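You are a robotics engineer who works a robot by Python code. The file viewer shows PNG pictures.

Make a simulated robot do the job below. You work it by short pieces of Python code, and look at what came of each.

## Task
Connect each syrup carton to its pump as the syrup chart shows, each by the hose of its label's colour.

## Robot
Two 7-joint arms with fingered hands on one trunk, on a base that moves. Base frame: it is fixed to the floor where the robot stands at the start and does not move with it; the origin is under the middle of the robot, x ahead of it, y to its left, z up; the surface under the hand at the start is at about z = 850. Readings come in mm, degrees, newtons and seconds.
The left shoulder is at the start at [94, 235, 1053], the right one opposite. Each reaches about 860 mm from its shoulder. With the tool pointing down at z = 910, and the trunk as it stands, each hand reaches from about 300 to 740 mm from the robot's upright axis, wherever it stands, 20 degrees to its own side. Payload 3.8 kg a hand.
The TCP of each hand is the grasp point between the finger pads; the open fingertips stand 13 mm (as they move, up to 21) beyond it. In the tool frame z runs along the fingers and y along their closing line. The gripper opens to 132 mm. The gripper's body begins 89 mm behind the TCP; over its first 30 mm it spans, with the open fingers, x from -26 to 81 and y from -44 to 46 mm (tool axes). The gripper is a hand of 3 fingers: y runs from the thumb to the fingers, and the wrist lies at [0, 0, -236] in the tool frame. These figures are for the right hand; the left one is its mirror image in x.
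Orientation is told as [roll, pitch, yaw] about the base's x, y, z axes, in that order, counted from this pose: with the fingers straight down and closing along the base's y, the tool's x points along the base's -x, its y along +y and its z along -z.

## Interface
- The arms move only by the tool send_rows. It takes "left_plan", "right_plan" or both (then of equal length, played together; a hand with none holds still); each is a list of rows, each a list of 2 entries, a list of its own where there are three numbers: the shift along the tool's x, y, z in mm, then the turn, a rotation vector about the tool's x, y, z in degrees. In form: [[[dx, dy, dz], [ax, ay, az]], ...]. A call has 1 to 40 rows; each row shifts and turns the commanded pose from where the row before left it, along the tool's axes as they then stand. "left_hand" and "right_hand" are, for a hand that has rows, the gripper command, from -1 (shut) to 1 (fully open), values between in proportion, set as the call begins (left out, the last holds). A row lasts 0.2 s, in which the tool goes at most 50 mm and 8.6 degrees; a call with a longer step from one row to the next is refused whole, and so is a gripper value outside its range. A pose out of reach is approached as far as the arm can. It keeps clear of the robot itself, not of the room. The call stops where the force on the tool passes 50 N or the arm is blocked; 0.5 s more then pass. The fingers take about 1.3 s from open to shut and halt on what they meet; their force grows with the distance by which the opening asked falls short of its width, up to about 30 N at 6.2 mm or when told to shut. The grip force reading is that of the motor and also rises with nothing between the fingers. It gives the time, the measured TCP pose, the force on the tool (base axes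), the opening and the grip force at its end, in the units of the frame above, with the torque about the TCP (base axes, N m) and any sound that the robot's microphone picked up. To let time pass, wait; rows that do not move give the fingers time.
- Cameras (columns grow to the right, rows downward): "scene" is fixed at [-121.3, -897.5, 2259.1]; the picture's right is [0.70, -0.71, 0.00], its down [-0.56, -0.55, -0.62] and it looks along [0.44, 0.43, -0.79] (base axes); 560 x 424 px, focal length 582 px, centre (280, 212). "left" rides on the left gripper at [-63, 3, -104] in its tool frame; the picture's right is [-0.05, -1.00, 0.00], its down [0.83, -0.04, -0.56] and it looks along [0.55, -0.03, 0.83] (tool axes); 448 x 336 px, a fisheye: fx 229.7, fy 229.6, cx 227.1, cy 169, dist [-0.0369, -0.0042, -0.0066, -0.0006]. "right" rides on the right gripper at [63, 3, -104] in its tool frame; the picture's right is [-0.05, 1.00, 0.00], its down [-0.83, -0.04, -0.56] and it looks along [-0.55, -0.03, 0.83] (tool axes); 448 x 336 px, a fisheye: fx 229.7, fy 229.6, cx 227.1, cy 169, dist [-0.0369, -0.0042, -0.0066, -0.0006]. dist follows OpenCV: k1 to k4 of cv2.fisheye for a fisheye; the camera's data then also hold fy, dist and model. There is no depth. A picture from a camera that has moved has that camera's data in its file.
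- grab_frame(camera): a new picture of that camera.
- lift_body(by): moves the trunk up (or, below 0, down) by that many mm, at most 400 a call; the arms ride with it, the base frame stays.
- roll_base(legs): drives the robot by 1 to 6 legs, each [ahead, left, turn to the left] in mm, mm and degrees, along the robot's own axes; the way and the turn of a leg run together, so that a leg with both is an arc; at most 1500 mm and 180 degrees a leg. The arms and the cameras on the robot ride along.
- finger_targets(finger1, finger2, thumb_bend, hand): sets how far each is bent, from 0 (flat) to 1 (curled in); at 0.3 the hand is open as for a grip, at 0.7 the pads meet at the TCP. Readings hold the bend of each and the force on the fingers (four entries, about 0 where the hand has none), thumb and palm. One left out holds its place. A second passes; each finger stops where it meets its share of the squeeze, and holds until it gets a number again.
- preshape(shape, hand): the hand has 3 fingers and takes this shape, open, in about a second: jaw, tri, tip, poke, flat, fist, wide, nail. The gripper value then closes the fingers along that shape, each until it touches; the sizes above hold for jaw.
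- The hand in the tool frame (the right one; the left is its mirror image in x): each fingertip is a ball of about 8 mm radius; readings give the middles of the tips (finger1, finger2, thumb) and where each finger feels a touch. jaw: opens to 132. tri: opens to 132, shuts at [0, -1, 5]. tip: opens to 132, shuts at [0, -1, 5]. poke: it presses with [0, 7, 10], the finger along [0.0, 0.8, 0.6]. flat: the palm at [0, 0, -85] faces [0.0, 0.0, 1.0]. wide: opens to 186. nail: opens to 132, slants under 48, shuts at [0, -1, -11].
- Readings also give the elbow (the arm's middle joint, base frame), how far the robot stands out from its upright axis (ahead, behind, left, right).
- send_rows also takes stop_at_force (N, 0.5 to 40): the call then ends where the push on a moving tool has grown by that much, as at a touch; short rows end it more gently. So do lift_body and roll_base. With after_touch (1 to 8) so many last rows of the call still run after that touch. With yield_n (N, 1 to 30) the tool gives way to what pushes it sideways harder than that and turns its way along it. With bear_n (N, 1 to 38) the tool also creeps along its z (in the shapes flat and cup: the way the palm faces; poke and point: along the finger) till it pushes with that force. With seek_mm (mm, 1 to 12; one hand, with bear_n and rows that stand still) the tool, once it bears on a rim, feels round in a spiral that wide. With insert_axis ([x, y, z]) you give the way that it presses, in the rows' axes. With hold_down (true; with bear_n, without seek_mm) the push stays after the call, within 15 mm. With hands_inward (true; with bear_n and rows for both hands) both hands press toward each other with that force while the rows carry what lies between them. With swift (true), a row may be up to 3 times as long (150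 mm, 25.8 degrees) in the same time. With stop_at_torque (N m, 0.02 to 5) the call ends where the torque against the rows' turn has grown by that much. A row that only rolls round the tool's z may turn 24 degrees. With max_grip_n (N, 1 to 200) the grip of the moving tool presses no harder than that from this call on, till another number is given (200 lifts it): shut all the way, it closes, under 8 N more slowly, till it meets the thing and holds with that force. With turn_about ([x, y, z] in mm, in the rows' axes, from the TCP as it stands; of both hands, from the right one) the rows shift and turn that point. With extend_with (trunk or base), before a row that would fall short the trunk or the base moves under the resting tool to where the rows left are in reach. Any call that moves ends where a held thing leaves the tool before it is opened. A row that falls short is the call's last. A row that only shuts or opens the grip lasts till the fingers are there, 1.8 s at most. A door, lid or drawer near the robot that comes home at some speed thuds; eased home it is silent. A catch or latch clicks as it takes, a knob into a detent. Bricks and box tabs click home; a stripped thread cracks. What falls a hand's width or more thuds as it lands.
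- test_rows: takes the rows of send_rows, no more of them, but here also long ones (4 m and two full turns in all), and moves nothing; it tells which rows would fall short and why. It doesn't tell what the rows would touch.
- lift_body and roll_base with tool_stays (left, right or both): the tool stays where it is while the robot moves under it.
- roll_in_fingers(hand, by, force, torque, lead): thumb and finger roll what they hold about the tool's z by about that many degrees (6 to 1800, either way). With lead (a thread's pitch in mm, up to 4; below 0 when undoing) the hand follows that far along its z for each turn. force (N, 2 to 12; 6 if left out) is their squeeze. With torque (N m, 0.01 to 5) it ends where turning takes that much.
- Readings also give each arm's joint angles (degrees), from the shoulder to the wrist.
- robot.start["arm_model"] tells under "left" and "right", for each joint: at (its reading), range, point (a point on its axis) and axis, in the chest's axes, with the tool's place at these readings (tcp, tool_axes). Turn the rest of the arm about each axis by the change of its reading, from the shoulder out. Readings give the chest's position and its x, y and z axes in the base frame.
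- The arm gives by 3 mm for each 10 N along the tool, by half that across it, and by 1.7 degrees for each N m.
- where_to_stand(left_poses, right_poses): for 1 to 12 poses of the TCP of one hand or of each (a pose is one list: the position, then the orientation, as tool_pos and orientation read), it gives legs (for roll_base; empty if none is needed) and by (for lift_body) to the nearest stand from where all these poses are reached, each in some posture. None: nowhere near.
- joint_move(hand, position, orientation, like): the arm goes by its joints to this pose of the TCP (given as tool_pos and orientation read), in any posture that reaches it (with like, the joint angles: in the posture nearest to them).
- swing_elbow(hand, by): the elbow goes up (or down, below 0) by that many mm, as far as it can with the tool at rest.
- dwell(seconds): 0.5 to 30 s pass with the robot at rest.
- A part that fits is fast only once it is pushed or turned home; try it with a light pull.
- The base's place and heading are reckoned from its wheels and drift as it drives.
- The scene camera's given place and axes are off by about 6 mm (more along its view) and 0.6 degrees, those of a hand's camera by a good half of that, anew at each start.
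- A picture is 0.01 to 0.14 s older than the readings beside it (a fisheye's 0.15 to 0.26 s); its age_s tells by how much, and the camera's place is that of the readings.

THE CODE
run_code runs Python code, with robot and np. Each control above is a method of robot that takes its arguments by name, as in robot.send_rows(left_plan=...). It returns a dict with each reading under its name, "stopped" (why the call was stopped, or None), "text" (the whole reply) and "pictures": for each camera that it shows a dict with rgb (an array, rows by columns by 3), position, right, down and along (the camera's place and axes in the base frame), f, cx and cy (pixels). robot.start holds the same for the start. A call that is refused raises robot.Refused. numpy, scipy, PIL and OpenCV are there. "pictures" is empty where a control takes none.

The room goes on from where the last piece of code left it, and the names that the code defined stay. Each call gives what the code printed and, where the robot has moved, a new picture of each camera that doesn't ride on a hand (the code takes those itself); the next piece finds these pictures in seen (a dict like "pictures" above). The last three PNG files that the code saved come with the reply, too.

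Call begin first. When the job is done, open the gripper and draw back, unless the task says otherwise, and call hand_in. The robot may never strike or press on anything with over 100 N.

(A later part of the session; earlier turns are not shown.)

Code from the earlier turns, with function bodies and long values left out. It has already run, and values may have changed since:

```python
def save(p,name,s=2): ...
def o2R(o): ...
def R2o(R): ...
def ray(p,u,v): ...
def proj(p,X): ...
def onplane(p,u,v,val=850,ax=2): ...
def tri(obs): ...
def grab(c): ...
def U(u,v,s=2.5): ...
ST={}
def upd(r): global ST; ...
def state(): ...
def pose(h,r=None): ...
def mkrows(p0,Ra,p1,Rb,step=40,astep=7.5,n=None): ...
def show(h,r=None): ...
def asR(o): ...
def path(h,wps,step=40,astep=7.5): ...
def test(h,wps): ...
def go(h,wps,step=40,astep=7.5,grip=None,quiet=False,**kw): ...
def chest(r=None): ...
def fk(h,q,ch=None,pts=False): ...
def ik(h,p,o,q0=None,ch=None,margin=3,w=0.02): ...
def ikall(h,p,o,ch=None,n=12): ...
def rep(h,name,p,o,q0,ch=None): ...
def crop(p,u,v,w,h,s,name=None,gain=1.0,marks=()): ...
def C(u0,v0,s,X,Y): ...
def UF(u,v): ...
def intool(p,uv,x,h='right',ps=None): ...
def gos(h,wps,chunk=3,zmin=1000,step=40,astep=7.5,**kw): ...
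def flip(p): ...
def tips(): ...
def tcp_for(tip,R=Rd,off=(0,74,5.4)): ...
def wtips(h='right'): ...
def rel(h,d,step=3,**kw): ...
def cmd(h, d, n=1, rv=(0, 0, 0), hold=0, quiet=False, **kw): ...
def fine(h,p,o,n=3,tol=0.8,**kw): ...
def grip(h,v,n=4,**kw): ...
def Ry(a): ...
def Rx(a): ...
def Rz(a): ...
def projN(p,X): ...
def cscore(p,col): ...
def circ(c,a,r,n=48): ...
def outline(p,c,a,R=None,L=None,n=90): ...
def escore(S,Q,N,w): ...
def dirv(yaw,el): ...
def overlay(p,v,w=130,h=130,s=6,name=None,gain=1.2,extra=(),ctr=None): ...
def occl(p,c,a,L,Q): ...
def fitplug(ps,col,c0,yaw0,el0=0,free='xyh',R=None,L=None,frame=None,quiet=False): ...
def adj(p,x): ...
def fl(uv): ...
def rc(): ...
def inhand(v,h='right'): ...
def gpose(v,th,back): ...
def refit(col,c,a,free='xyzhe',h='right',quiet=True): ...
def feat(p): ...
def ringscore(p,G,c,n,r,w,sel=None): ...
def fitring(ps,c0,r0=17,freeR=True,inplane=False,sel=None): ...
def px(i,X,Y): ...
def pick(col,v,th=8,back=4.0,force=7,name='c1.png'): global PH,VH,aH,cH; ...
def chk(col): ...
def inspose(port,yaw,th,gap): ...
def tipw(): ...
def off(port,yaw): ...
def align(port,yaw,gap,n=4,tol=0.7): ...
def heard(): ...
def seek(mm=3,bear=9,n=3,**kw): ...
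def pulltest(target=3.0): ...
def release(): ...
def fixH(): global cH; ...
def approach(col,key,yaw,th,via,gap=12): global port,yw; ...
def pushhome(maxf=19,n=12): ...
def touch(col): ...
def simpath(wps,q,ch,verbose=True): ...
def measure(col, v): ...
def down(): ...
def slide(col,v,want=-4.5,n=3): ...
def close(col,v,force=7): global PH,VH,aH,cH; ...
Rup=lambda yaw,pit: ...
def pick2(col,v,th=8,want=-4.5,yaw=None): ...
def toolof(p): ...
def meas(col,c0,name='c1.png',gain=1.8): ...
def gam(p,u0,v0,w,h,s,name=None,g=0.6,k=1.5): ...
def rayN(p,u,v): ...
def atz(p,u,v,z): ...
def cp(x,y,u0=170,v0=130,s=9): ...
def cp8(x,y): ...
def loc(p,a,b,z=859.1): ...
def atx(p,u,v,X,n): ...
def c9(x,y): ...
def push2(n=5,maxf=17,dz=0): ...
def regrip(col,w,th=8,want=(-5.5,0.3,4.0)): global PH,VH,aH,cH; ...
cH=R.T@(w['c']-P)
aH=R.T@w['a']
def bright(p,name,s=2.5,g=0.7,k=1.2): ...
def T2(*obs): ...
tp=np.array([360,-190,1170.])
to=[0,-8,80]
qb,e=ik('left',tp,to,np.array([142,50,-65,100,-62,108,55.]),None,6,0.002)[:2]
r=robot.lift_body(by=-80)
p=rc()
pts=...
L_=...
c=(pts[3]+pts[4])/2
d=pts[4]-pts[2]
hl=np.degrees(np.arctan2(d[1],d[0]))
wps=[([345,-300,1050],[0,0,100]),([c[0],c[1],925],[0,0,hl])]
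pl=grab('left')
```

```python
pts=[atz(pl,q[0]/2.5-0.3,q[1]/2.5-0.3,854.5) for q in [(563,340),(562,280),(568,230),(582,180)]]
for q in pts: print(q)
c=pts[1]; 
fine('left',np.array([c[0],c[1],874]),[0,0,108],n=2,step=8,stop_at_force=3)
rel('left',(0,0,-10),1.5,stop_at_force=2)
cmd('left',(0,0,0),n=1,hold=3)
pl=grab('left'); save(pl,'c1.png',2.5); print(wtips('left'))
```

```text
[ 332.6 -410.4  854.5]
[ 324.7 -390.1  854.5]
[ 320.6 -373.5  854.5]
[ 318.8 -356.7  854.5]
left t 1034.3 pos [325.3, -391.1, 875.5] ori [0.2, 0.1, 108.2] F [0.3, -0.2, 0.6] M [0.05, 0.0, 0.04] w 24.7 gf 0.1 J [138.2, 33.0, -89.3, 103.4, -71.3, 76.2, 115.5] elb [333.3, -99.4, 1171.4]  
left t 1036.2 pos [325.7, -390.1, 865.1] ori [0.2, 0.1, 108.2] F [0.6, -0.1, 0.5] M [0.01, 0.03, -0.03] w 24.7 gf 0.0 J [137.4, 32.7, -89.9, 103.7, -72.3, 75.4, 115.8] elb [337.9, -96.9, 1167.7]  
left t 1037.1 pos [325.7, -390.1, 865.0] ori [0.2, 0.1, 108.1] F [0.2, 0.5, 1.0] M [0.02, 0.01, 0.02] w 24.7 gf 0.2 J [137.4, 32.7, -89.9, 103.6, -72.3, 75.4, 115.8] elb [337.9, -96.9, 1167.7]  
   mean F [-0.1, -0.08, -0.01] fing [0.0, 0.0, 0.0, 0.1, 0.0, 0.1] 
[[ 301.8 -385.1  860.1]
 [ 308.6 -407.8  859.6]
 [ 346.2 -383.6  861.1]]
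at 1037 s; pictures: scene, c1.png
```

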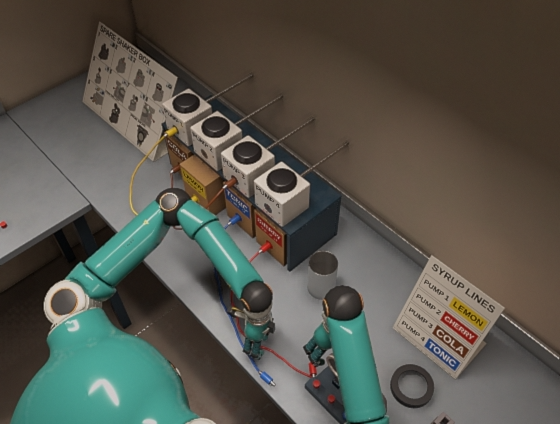

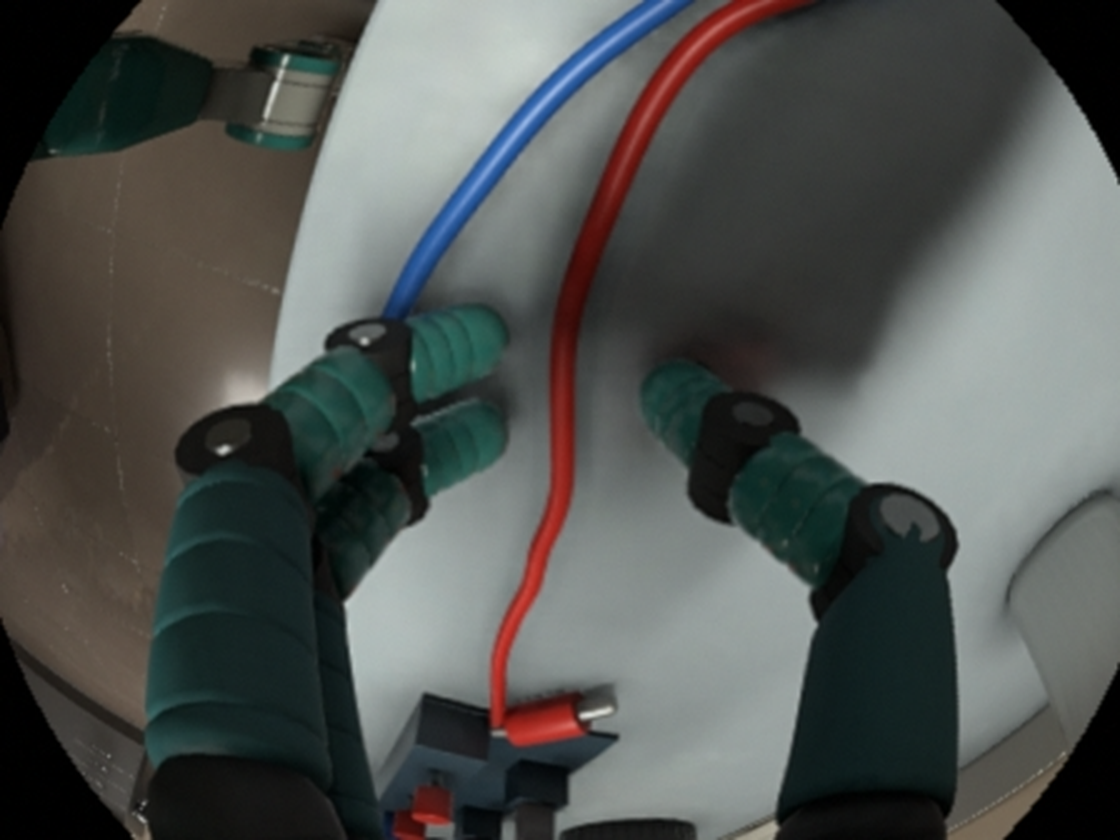

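```python
for i in range(5):
    cmd('left',(0,0,-0.9),n=1,hold=3,quiet=True); print(ST['left_tool_pos'],ST['left_mean force'])
    if ST['left_mean force'][2]>1.5: break
cmd('left',(0,0,0),n=1,hold=10,max_grip_n=5,left_hand=-1)
print(ST['left_grip_width'],ST['left_fingertips'])
pl=grab('left'); save(pl,'c0.png',2)
P,R=pose('left')
go('left',[(P+[2,2,6],[0,0,108]),(P+[25,30,16],[0,0,104])],step=5,astep=3,stop_at_force=5)
pl=grab('left'); save(pl,'c1.png',2)
```

```text
[325.2, -391.0, 865.6] [-0.24, -0.18, 0.53]
[325.2, -391.0, 865.5] [0.04, 0.23, 0.38]
[325.3, -390.9, 865.2] [0.24, -0.1, 2.23]
left t 1042.6 pos [326.8, -390.2, 867.3] ori [0.1, 0.2, 108.1] F [0.2, -0.1, 5.4] M [-0.01, -0.02, -0.01] w 0.1 gf 4.8 J [137.3, 32.8, -89.9, 103.7, -72.4, 75.4, 115.7] elb [334.1, -96.3, 1166.6]  
   mean F [0.29, -0.01, 4.54] fing [0.6, 2.2, 0.0, 0.0, 2.7, 0.1] 
0.1 [[-12.6, 5.8, 6.9], [12.5, 5.2, 7.2], [-0.2, -9.2, 4.6]]
left t 1045.0 pos [350.6, -361.3, 879.6] ori [-0.1, -0.1, 103.8] F [0.3, -1.2, -0.2] M [-0.01, -0.01, -0.01] w 0.1 gf 5.4 J [137.8, 38.2, -90.1, 104.0, -71.0, 77.2, 106.5] elb [337.9, -70.8, 1173.1]
at 1045 s; pictures: scene, c0.png, c1.png
```

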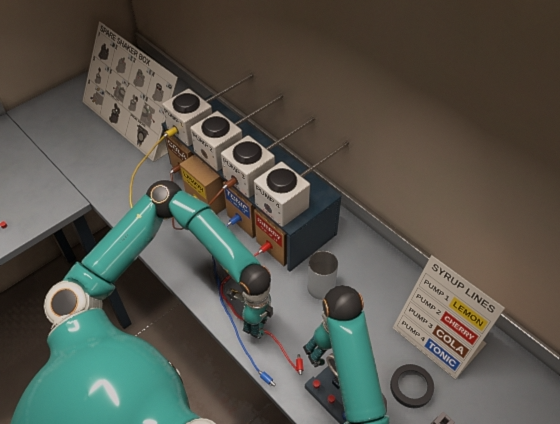

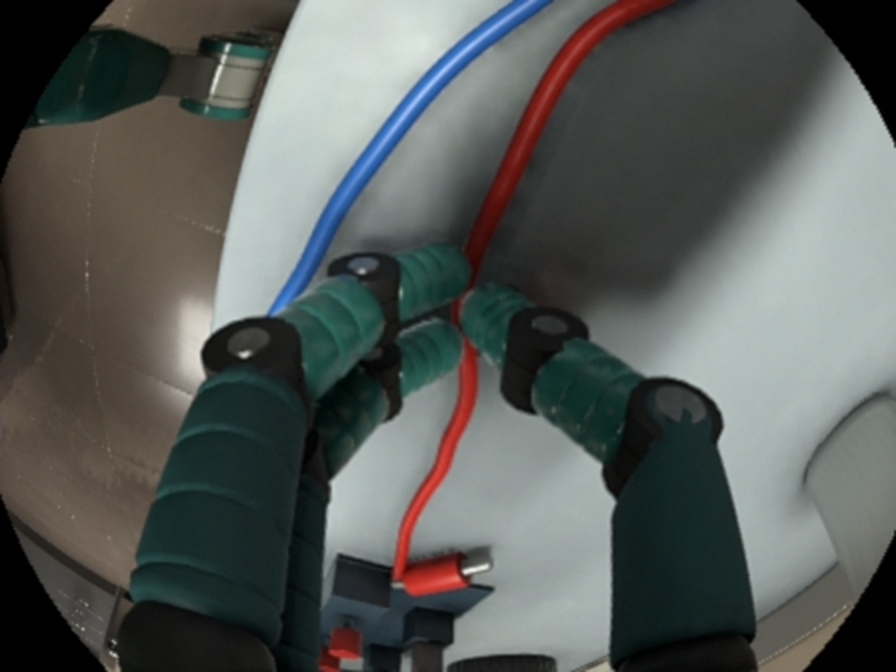

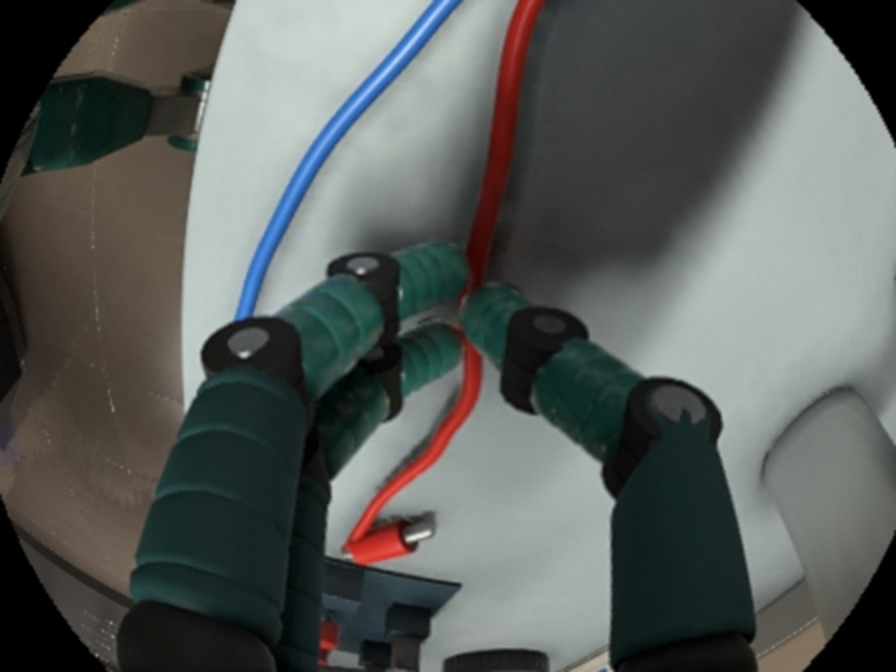

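```python
go('left',[([372,-340,900],[0,0,110]),([392,-312,908],[0,0,114])],step=5,astep=3,stop_at_force=5)
pl=grab('left'); save(pl,'c1.png',2)
p=rc(); save(p,'c0.png',2.5)
```

```text
left t 1048.6 pos [394.0, -311.9, 906.2] ori [-0.1, 0.1, 114.0] F [-0.3, 0.6, -0.3] M [-0.02, 0.0, 0.0] w 0.1 gf 5.4 J [138.1, 46.5, -90.2, 101.6, -68.9, 80.8, 106.4] elb [327.8, -22.5, 1183.8]
at 1049 s; pictures: scene, c1.png, c0.png
```

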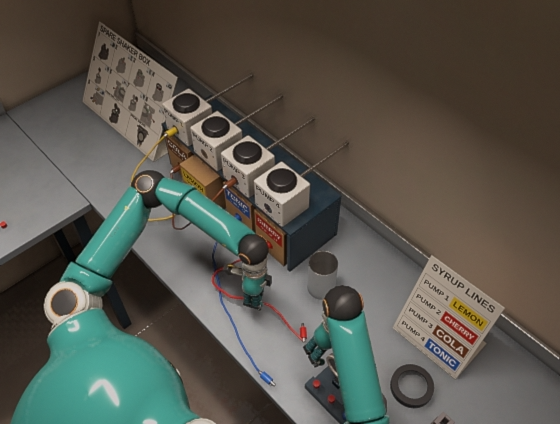

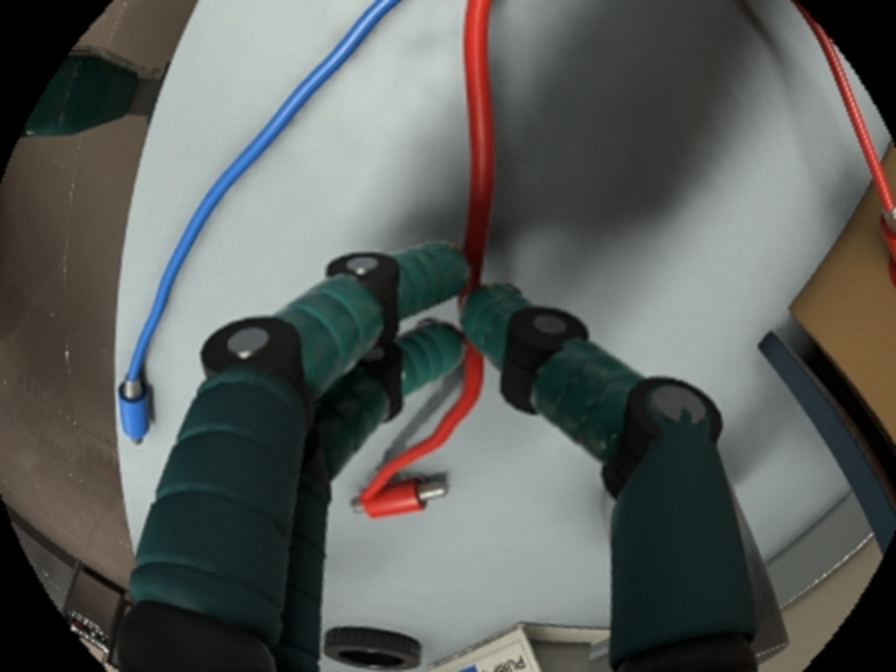

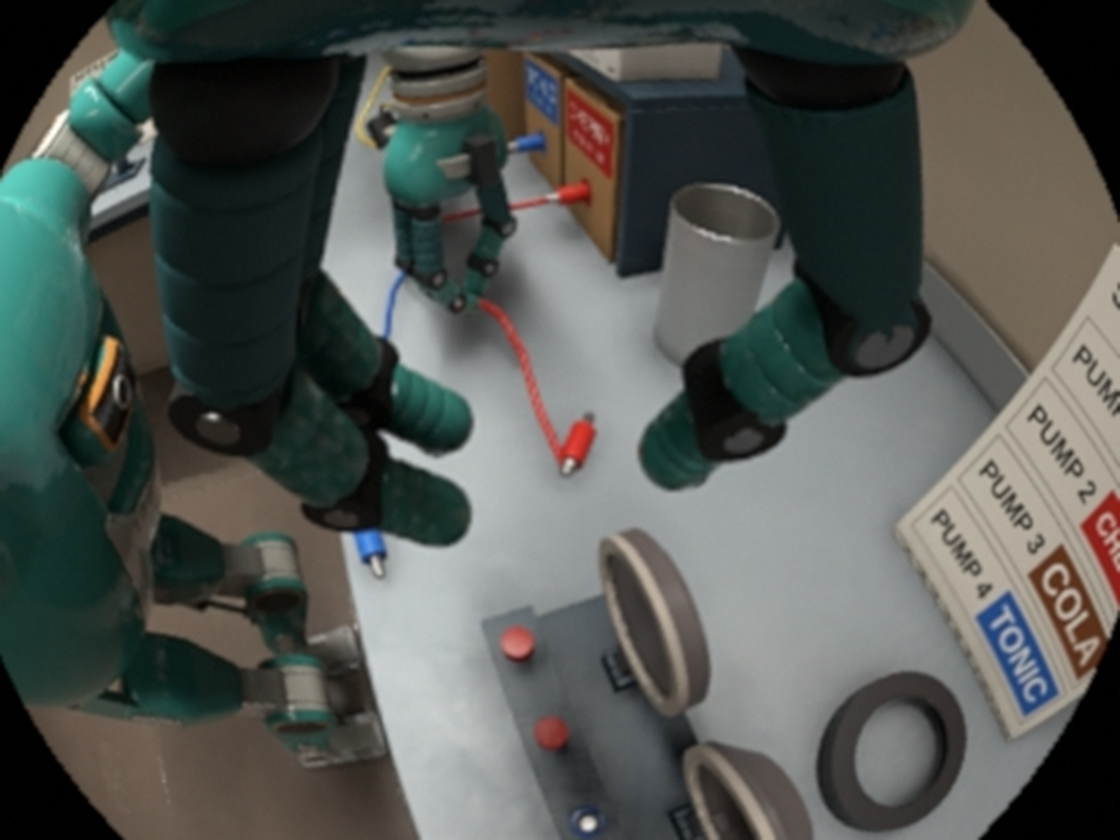

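```python
A,B,hd,l=loc(p,(572,456),(586,424)); print(A,B,hd,l)
v=fitplug(p,'red',(A+B)/2,hd)
c=v['c']; 
wps=[([400,-500,1060],[0,-3,55]),([c[0]+18*v['a'][0],c[1]+18*v['a'][1],1010],[0,0,v['h']]),([c[0]+18*v['a'][0],c[1]+18*v['a'][1],925],[0,0,v['h']])]
test('right',wps)
```

```text
[ 419.6 -455.2  859.1] [ 440.  -434.1  859.1] 45.94158777736669 29.377820883677757
fit red [ 426.2 -448.   859.1] yaw 46.4 el 0.0 R 8.55 L 30.0 score 3.15
every row is in reach
right fingertips at the last pose, as now bent (base frame): [[413.0, -428.0, 920.0], [430.0, -410.0, 921.0], [460.0, -456.0, 922.0]]
at 1049 s; pictures: scene
```

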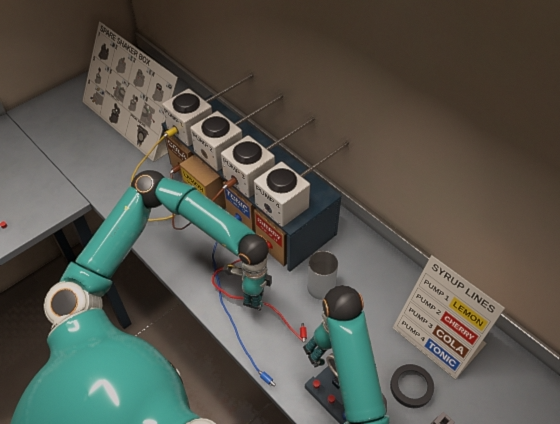

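```python
gos('right',wps,zmin=1000,step=12,astep=5,chunk=4,stop_at_force=5)
p=rc(); v=fitplug(p,'red',v['c'],v['h']); save(p,'c0.png',2.5); show('left')
```

```text
right t 1063.3 pos [440.4, -437.2, 925.8] ori [0.0, -0.3, 46.6] F [0.6, 0.3, -0.4] M [0.0, -0.01, 0.03] w 36.4 gf 0.1 J [122.6, 60.8, -74.1, 100.8, 103.3, -94.0, -69.2] elb [298.3, -698.4, 1134.4]  
fit red [ 425.5 -448.3  859.1] yaw 45.4 el 0.0 R 8.55 L 30.0 score 2.33
left t 1063.3 pos [393.8, -312.1, 906.1] ori [-0.1, 0.1, 113.9] F [0.3, -0.2, 0.1] M [0.02, 0.0, 0.03] w 0.1 gf 5.2 J [137.1, 46.1, -90.7, 101.7, -69.4, 80.0, 106.4] elb [324.7, -23.7, 1186.4]
at 1063 s; pictures: scene, c0.png
```

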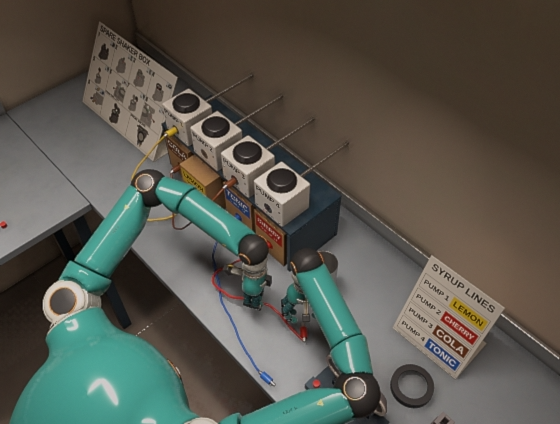

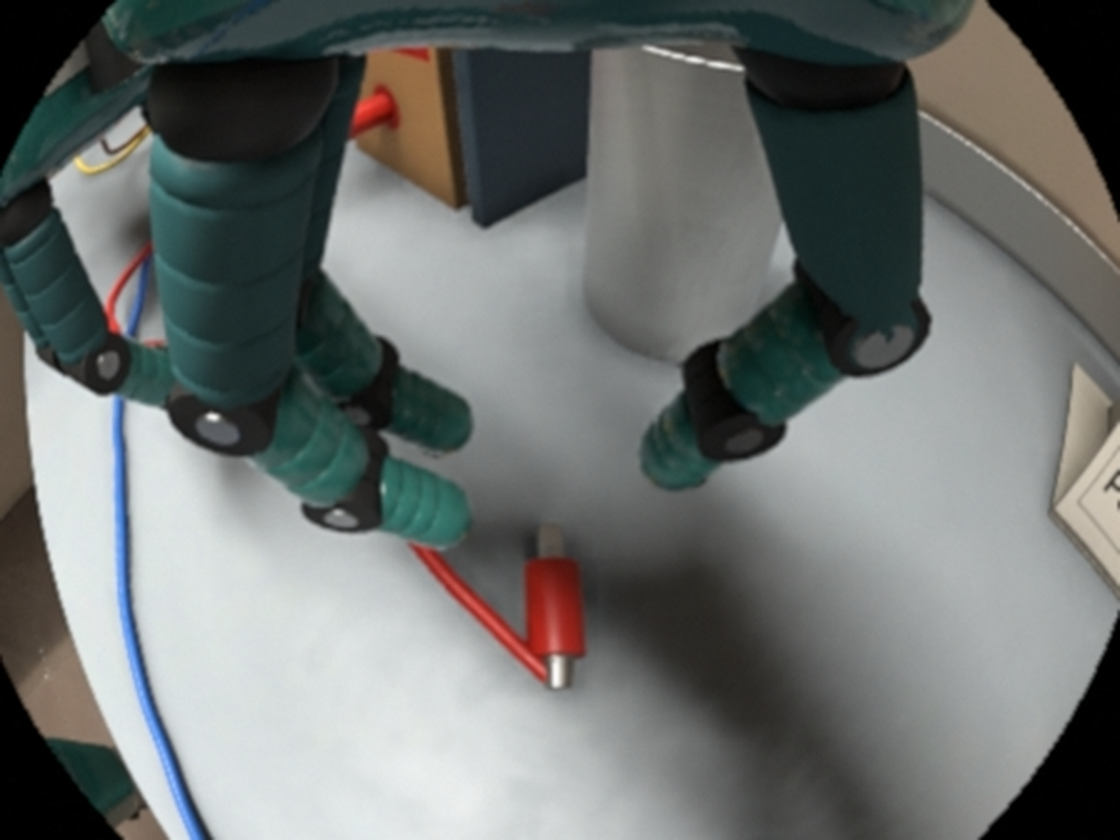

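```python
grip('right',-0.6,3)
piv=v['c']-v['a']*24; h0=v['h']
def arc(h,z=869.5,rad=45): 
    q=piv+dirv(h,0)*rad; return ([q[0],q[1],z],[0,0,h])
fine('right',np.array(arc(h0,880)[0]),arc(h0)[1],n=1,step=8,stop_at_force=3)
go('right',[arc(h0)],step=2,stop_at_force=2)
p=rc(); save(p,'c0.png',2)
if not ST['stopped']:
    go('right',[arc(h) for h in np.linspace(h0-8,h0-48,6)],step=4,astep=4,stop_at_force=4)
    p=rc(); save(p,'c1.png',2)
```

```text
right t 1065.0 pos [440.4, -437.1, 925.9] ori [0.0, -0.3, 46.6] F [-0.3, 0.6, -0.7] M [0.03, 0.0, -0.01] w 27.9 gf 0.1 J [122.6, 60.8, -74.1, 100.8, 103.4, -94.0, -69.2] elb [298.3, -698.4, 1134.4]  
   tips [[12.2, 21.5, 5.2], [-12.3, 21.3, 4.2], [-0.4, -22.2, 3.4]] [0.1, 0.0, 0.0, 0.1, 0.0, 0.0]
right t 1067.3 pos [441.3, -434.7, 877.9] ori [0.0, 0.4, 45.2] F [0.9, -0.8, -0.6] M [0.0, -0.03, -0.01] w 27.9 gf 0.0 J [118.0, 59.6, -75.7, 102.3, 99.2, -90.3, -66.7] elb [305.7, -700.6, 1111.2]  
right t 1068.7 pos [440.0, -431.8, 870.1] ori [0.0, -0.2, 45.1] F [-0.5, 0.8, -0.3] M [0.03, 0.04, 0.03] w 27.9 gf 0.1 J [117.2, 59.6, -75.8, 103.1, 98.3, -89.2, -66.2] elb [305.0, -702.1, 1104.1]  
right t 1071.8 pos [454.1, -467.5, 871.5] ori [0.1, 0.0, -2.4] F [0.0, 0.4, 0.3] M [0.0, -0.01, -0.01] w 27.8 gf 0.1 J [117.8, 64.0, -78.5, 101.6, 99.4, -87.6, -24.8] elb [294.2, -719.9, 1112.3]
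at 1072 s; pictures: scene, c0.png, c1.png
```

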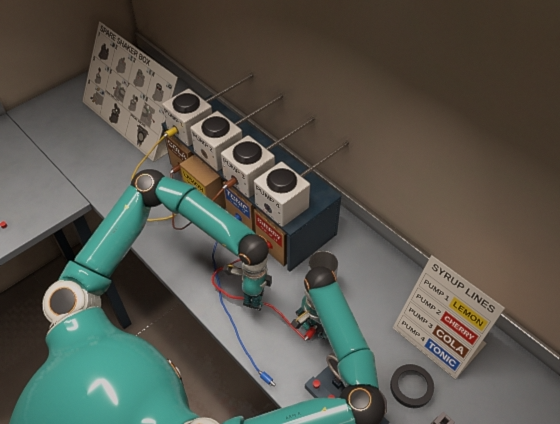

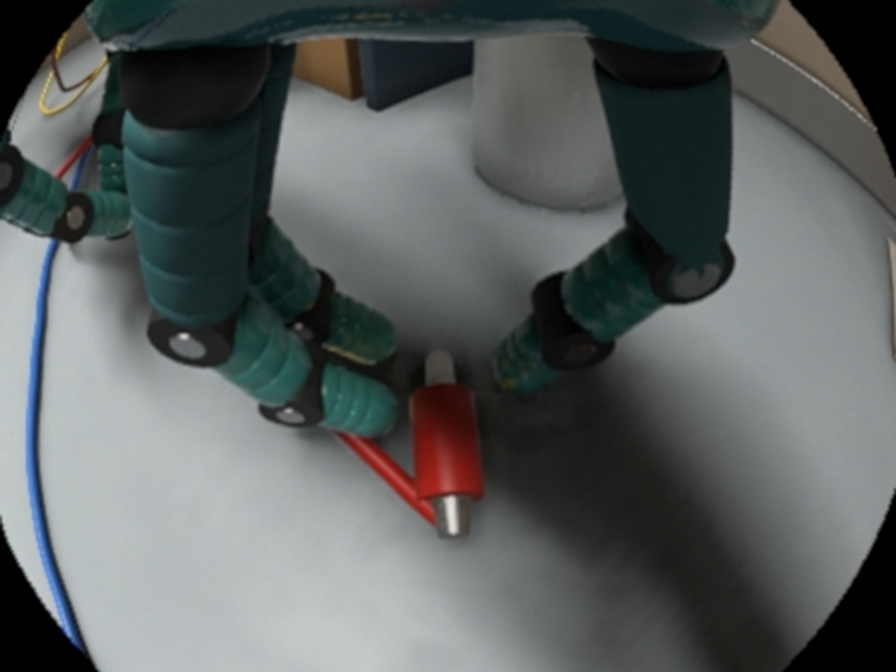

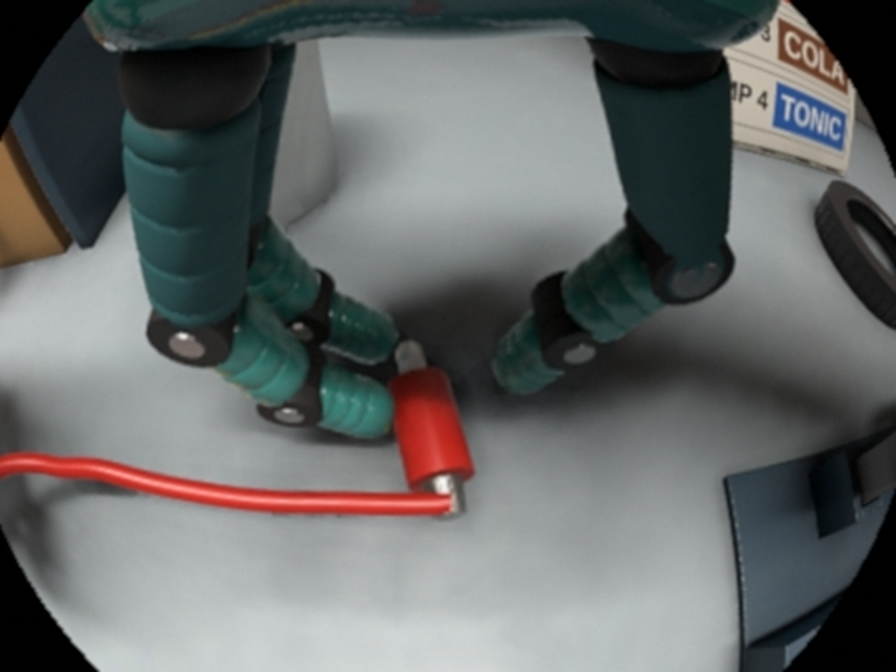

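```python
piv=piv+np.array([4,0,0])
go('right',[arc(h) for h in np.linspace(-10,-30,3)],step=4,astep=4,stop_at_force=4)
P,R=pose('right')
go('right',[(P+dirv(60,0)*3+[0,0,3],[0,0,-30]),(P+dirv(60,0)*5+[0,0,30],[0,0,-30])],step=5)
p=rc(); save(p,'c1.png',2.5)
v=fitplug(p,'red',piv+dirv(-17,0)*24,-17); overlay(p,v,200,170,5,'c0.png')
```

```text
right t 1073.9 pos [450.0, -488.6, 868.9] ori [-0.3, -0.3, -29.8] F [0.0, 0.1, 0.2] M [0.0, 0.04, 0.0] w 27.8 gf 0.1 J [117.0, 66.8, -79.6, 103.1, 99.1, -86.8, 1.0] elb [279.0, -734.8, 1117.3]  
right t 1075.7 pos [453.4, -485.0, 898.3] ori [0.5, 0.2, -30.3] F [0.5, -0.1, -1.5] M [0.01, 0.03, 0.01] w 27.8 gf 0.1 J [119.3, 66.8, -77.6, 101.2, 101.7, -89.6, 0.6] elb [280.4, -730.7, 1130.2]  
fit red [ 439.7 -477.1  859.1] yaw -27.1 el 0.0 R 8.55 L 30.0 score 2.56
crop origin 124 145 scale 5
at 1076 s; pictures: scene, c1.png, c0.png
```

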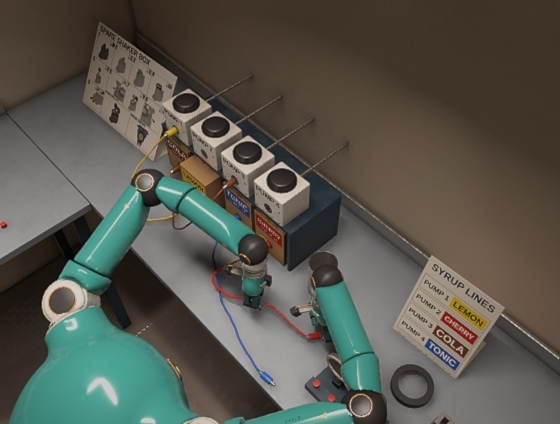

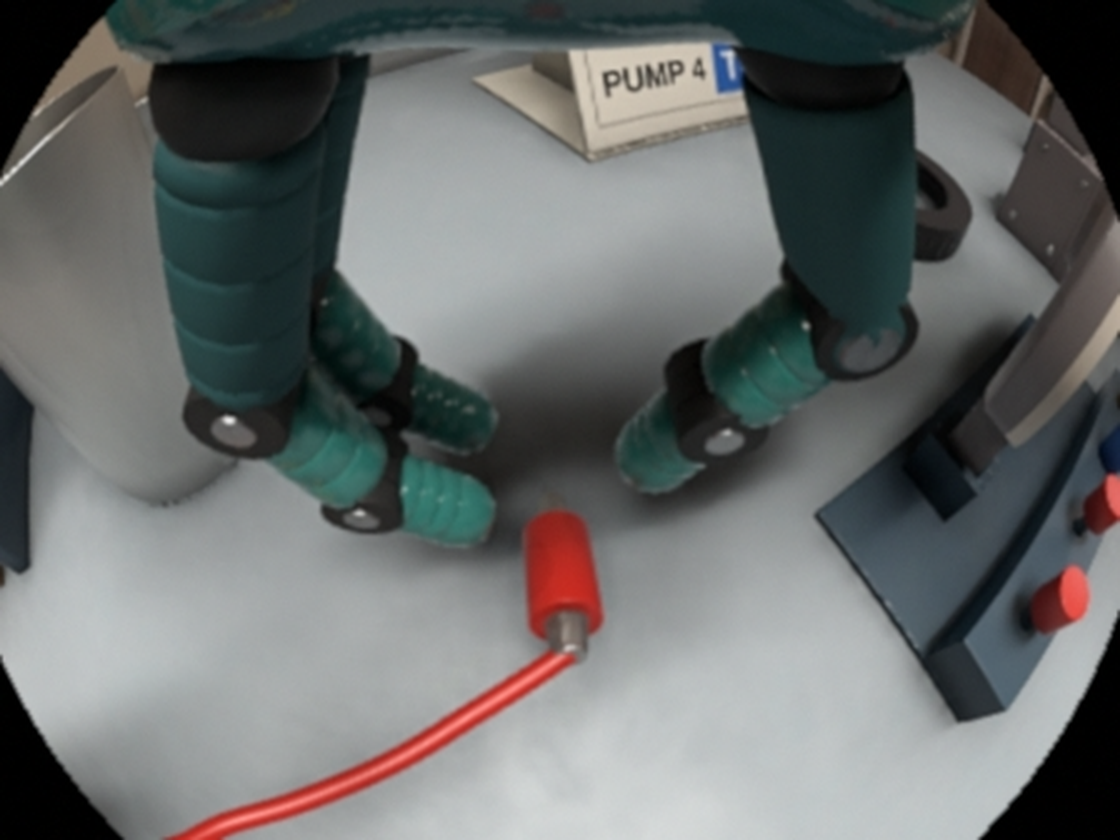

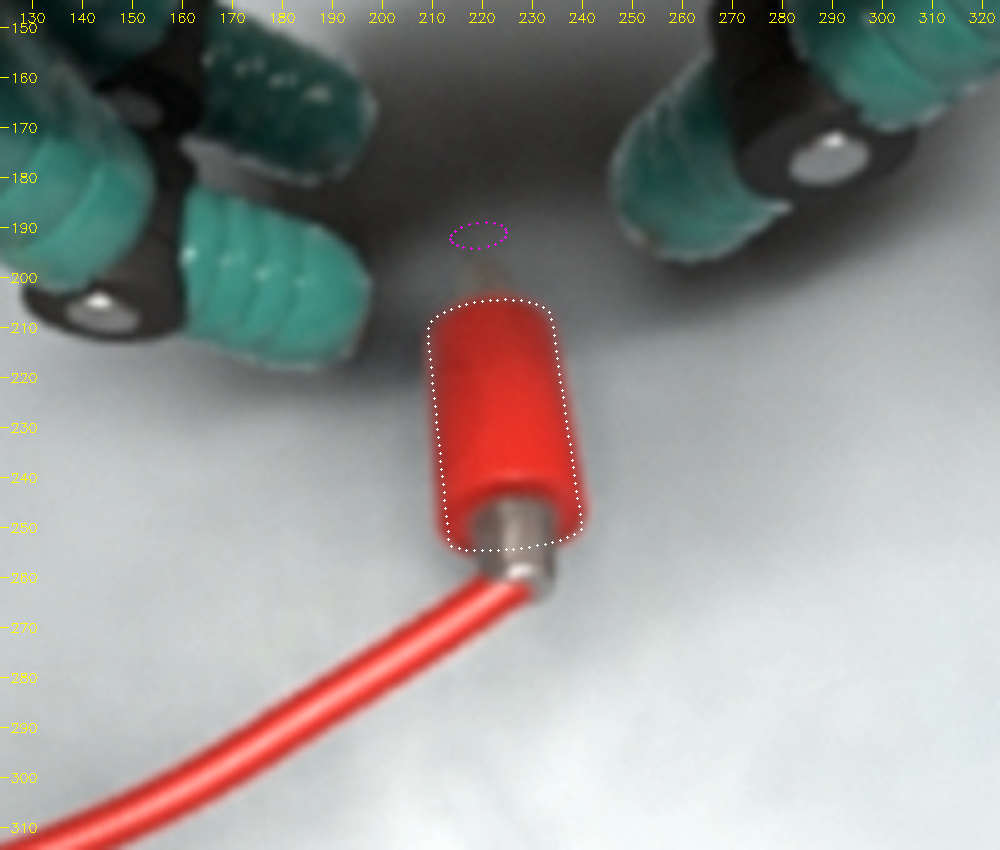

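```python
go('left',[([392,-294,903],[0,0,114]),([392,-294,882],[0,0,114])],step=4,astep=3,stop_at_force=4)
p=rc(); save(p,'c1.png',2.5)
v=fitplug(p,'red',v['c']+[-3,10,0],v['h']); overlay(p,v,200,170,5,'c0.png')
```

```text
left t 1078.3 pos [390.7, -294.0, 881.4] ori [-0.1, 0.1, 113.9] F [0.2, -0.2, 0.1] M [-0.02, -0.01, -0.02] w 0.1 gf 5.3 J [134.0, 48.4, -92.3, 105.5, -72.7, 77.2, 107.1] elb [327.3, -6.0, 1171.7]  
fit red [ 447.  -468.1  859.1] yaw -75.4 el 0.0 R 8.55 L 30.0 score 3.02
crop origin 107 143 scale 5
at 1078 s; pictures: scene, c1.png, c0.png
```

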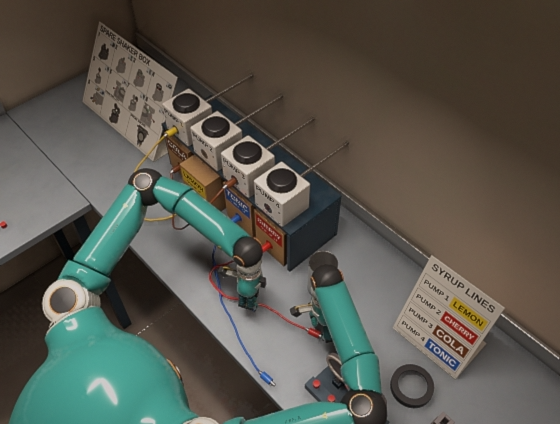

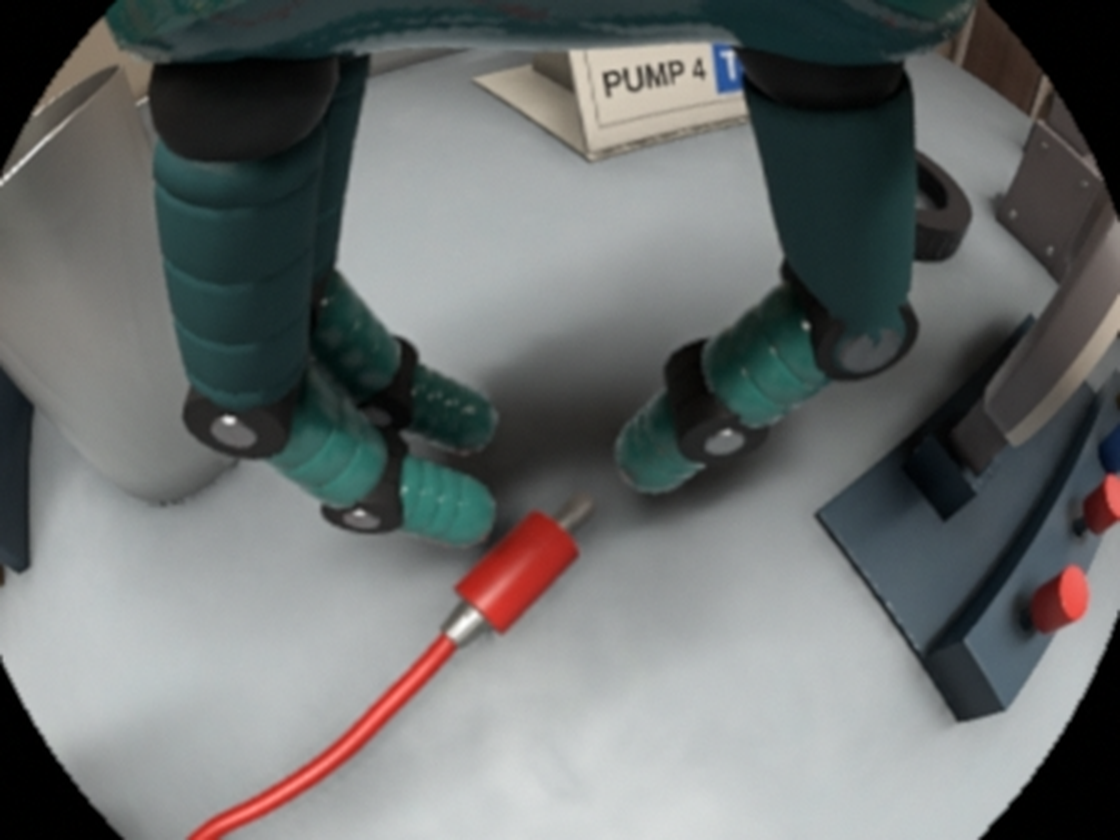

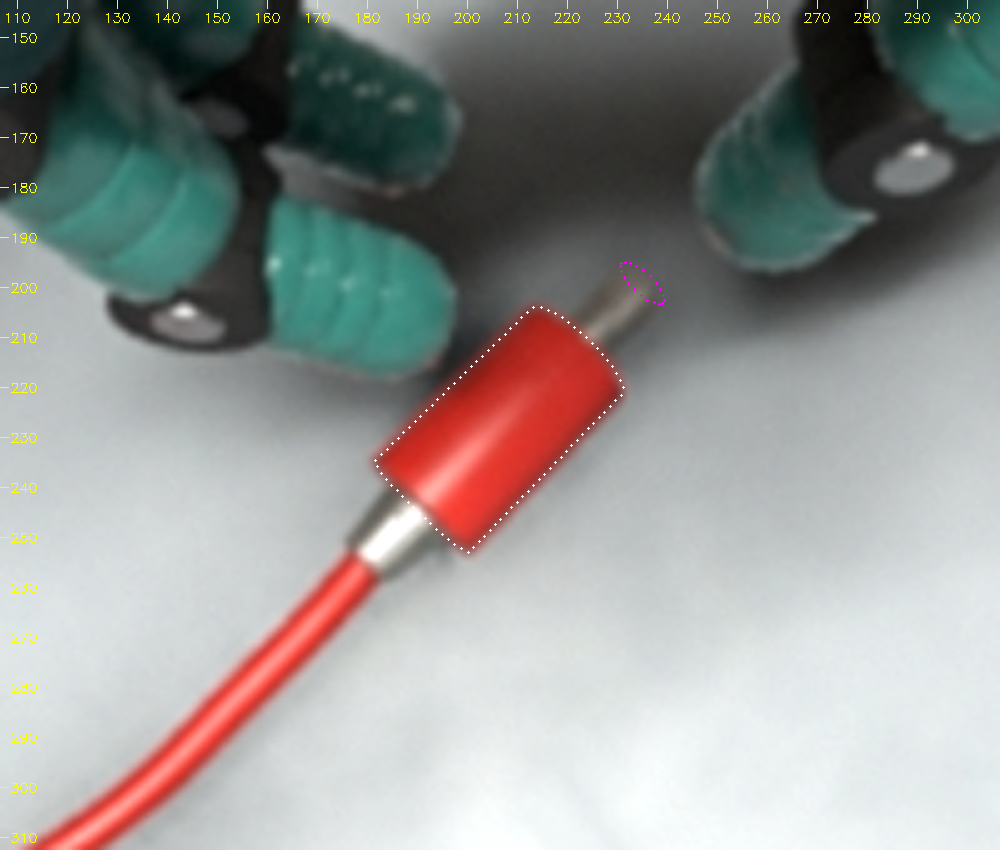

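```python
o=[0,-6,v['h']]
wps=[(v['c']+[0,0,45],o)]
test('right',wps)
gos('right',wps,zmin=1000,step=8,astep=5,chunk=4,stop_at_force=4)
grip('right',-0.5,3)
p=rc(); v=fitplug(p,'red',v['c'],v['h'])
res=pick2('red',v,th=6,want=-3.3)
print('cH',cH,'aH',aH,ST['right_grip_width'],ST['right_finger forces'])
```

```text
every row is in reach
right fingertips at the last pose, as now bent (base frame): [[464.0, -451.0, 898.0], [470.0, -474.0, 900.0], [425.0, -473.0, 900.0]]
right t 1081.9 pos [446.9, -466.6, 903.6] ori [-0.1, -6.1, -75.2] F [-0.5, 0.2, -0.6] M [-0.02, 0.01, 0.0] w 27.8 gf 0.0 J [126.1, 62.3, -82.6, 102.2, 100.9, -92.5, 51.3] elb [293.9, -705.6, 1141.1]  
right t 1082.8 pos [446.9, -466.9, 903.3] ori [-0.1, -6.0, -75.2] F [1.1, 0.0, 0.3] M [0.02, -0.01, 0.01] w 34.1 gf 0.1 J [126.0, 62.3, -82.6, 102.2, 100.9, -92.5, 51.2] elb [293.9, -705.6, 1141.1]  
   tips [[11.6, 24.4, 4.7], [-12.5, 24.6, 5.1], [-0.6, -24.8, 4.3]] [0.0, 0.1, 0.1, 0.0, 0.1, 0.0]
fit red [ 436.4 -469.8  859.1] yaw -75.1 el 0.0 R 8.55 L 30.0 score 2.17
right t 1084.9 pos [436.5, -467.1, 887.9] ori [-0.1, -6.0, -75.2] F [-0.2, 0.1, -0.5] M [0.0, -0.01, -0.03] w 33.8 gf 0.0 J [122.4, 62.4, -82.9, 105.4, 98.7, -90.2, 53.5] elb [292.4, -707.4, 1139.5]  
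fit red [ 438.5 -469.5  859.1] yaw -76.5 el 0.0 R 8.55 L 30.0 score 1.58
right t 1086.1 pos [436.2, -465.4, 870.4] ori [0.1, -6.3, -76.5] F [0.1, 0.7, 0.5] M [0.01, 0.02, -0.02] w 33.8 gf 0.0 J [120.8, 61.5, -83.6, 105.3, 96.7, -88.8, 55.4] elb [297.3, -707.3, 1132.5]  
down z 864.4 [-0.26, -0.24, 1.0]
  in tool: c [-4.9 -1.   6.5] a [-0.994, 0.006, 0.11] tilt 6.3 side 0.3
   F [0.84, -0.45, 0.95] [439.4, -468.0, 865.3]
  in tool: c [-0.8 -1.9  6. ] a [-0.994, 0.011, 0.11] tilt 6.3 side 0.6
   F [0.58, -0.44, 2.62] [437.6, -465.3, 865.9]
  in tool: c [-4.1 -1.6  6.4] a [-0.994, 0.012, 0.11] tilt 6.3 side 0.7
press [0.58, -0.44, 2.62]
right t 1093.8 pos [437.3, -465.3, 865.4] ori [0.1, -6.4, -76.4] F [-0.7, -0.3, 0.7] M [0.0, 0.02, -0.03] w 15.8 gf 7.1 J [120.1, 61.5, -83.6, 105.5, 96.2, -88.5, 55.4] elb [298.6, -707.8, 1133.4]  
   tips [[11.8, 13.7, 5.1], [-11.6, 15.7, 4.6], [0.6, -16.2, 3.7]] [3.6, 2.9, 0.0, 0.0, 6.1, 0.1]
  in tool: c [-4.7  0.4  6.5] a [-0.989, 0.102, 0.111] tilt 6.4 side 5.9
crop origin 157 125 scale 6
[[12.3, 8.3, 7.0], [-11.8, 9.1, 5.9], [0.9, -8.2, 5.2]]
cH [-4.7  0.4  6.5] aH [-1.   0.1  0.1] 15.8 [3.6, 2.9, 0.0, 0.0, 6.1, 0.1]
at 1094 s; pictures: scene, c1.png
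```

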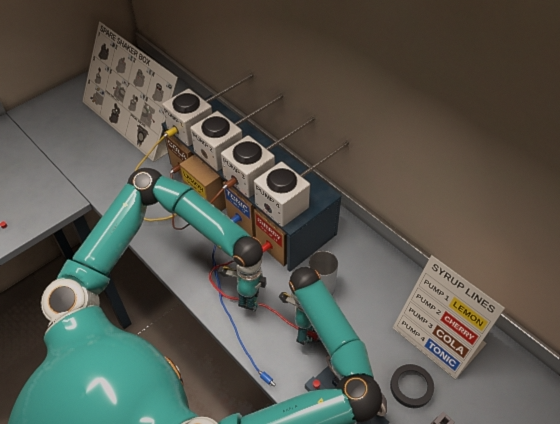

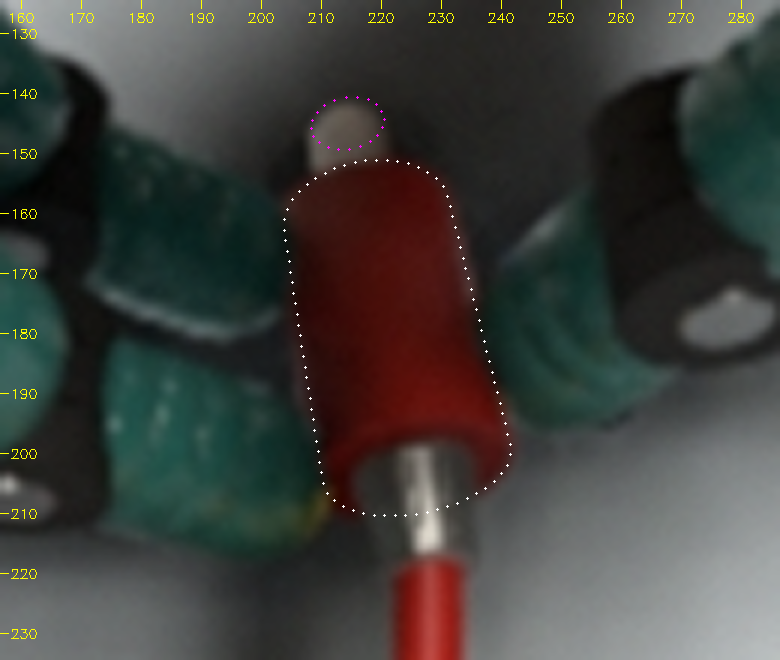

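```python
fixH()
P,R=pose('right')
go('right',[(P+[0,0,12],ST['right_orientation'])],step=4)
go('left',[([362,-306,884],[0,0,112])],step=4,astep=3,stop_at_force=4)
grip('left',-0.55,6)
pl=grab('left'); save(pl,'c0.png',2)
go('left',[([355,-300,905],[0,0,112]),([350,-280,960],[0,0,108])],step=6,astep=3,stop_at_force=4)
pl=grab('left'); save(pl,'c1.png',2)
p,vv=chk('red')
```

```text
cH [-4.8  0.4  6.6]
right t 1094.9 pos [437.9, -466.4, 879.2] ori [0.1, -6.4, -76.4] F [0.4, -1.1, -0.1] M [0.0, 0.01, -0.02] w 15.7 gf 7.2 J [121.2, 61.8, -82.8, 105.4, 97.3, -89.8, 55.3] elb [297.0, -706.5, 1134.8]  
left t 1097.2 pos [362.4, -306.5, 883.3] ori [-0.1, 0.1, 112.1] F [-0.6, 0.2, -0.9] M [-0.02, 0.01, 0.02] w 0.1 gf 4.5 J [134.4, 46.9, -91.7, 109.8, -73.1, 76.3, 111.0] elb [328.7, -15.1, 1183.6]  
left t 1099.1 pos [362.4, -306.6, 883.2] ori [-0.1, 0.1, 112.1] F [0.6, 0.4, 0.4] M [0.0, -0.04, -0.01] w 29.6 gf 0.0 J [134.4, 46.9, -91.7, 109.7, -73.1, 76.3, 111.0] elb [328.7, -15.1, 1183.6]  
   tips [[-12.6, 22.9, 5.2], [11.7, 23.4, 6.0], [-0.3, -24.4, 3.5]] [0.0, 0.0, 0.0, 0.1, 0.0, 0.0]
left t 1102.8 pos [348.7, -280.4, 960.2] ori [-0.1, -0.2, 107.8] F [0.6, 0.1, 0.2] M [-0.01, 0.01, -0.01] w 29.6 gf 0.1 J [139.6, 53.8, -85.8, 111.9, -65.2, 84.1, 104.5] elb [306.6, 14.6, 1212.0]  
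   plug pixel shift [-0.8  0.9] w 14.5 score 1.49
at 1103 s; pictures: scene, c0.png, c1.png
```

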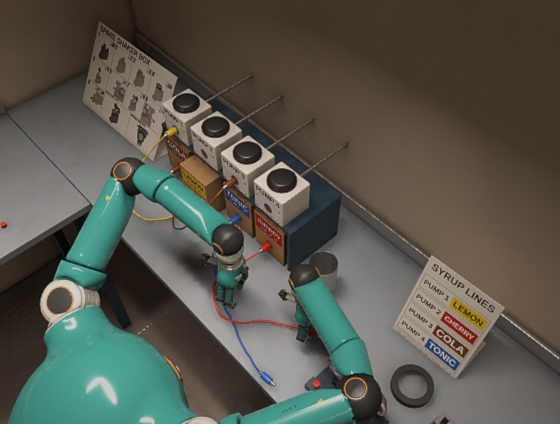

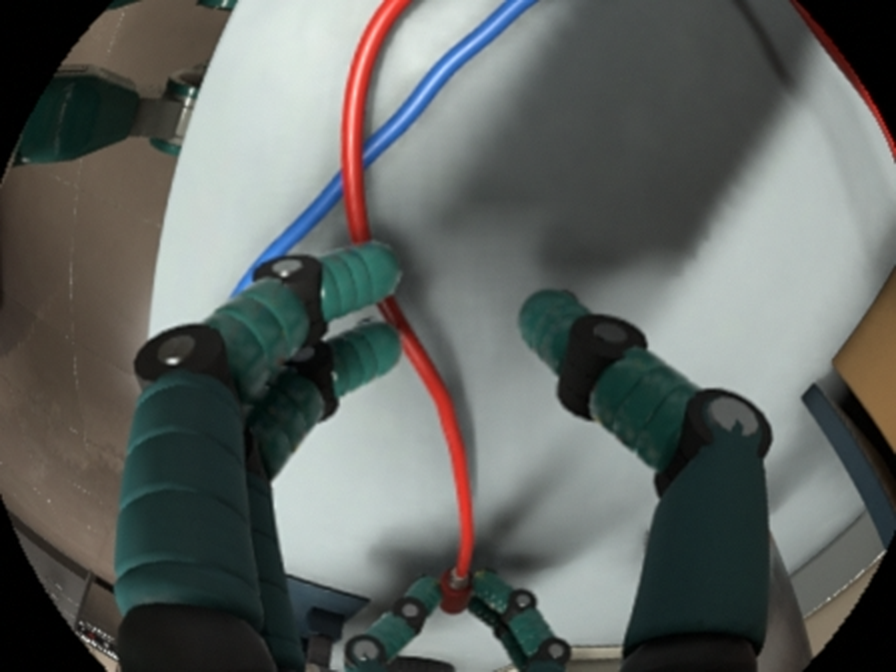

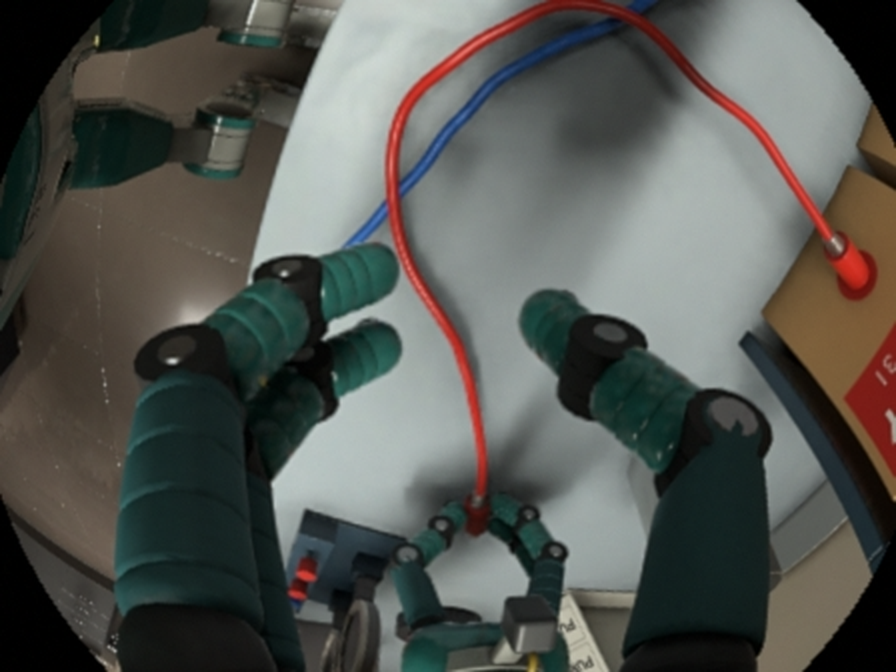

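```python
wps=[([345,-230,1060],[0,-5,95]),([335,-130,1130],[0,-20,65]),([325,-30,1170],[0,-35,35])]
test('left',wps)
gos('left',wps,zmin=1050,step=20,astep=6,chunk=3)
```

```text
left hand would fall short: row 12, 13 (row 12: joint 1, 6 at its end (1 is at the shoulder); short by 8.0 mm and 2.0 degrees; another posture of the arm reaches the last pose; with extend_with the robot looks for a place from which the rows are in reach)
left fingertips at the last pose, as now bent (base frame): [[323.0, -3.0, 1173.0], [307.0, -14.0, 1159.0], [342.0, -47.0, 1167.0]]
left t 1109.5 pos [329.9, -74.8, 1146.5] ori [-1.4, -27.8, 49.3] F [0.2, 0.0, -0.6] M [0.01, 0.02, -0.02] w 29.6 gf 0.0 J [168.3, 78.8, -88.5, 118.0, -65.0, 115.9, 29.1] elb [178.2, 123.8, 1273.6]
at 1109 s; pictures: scene
```

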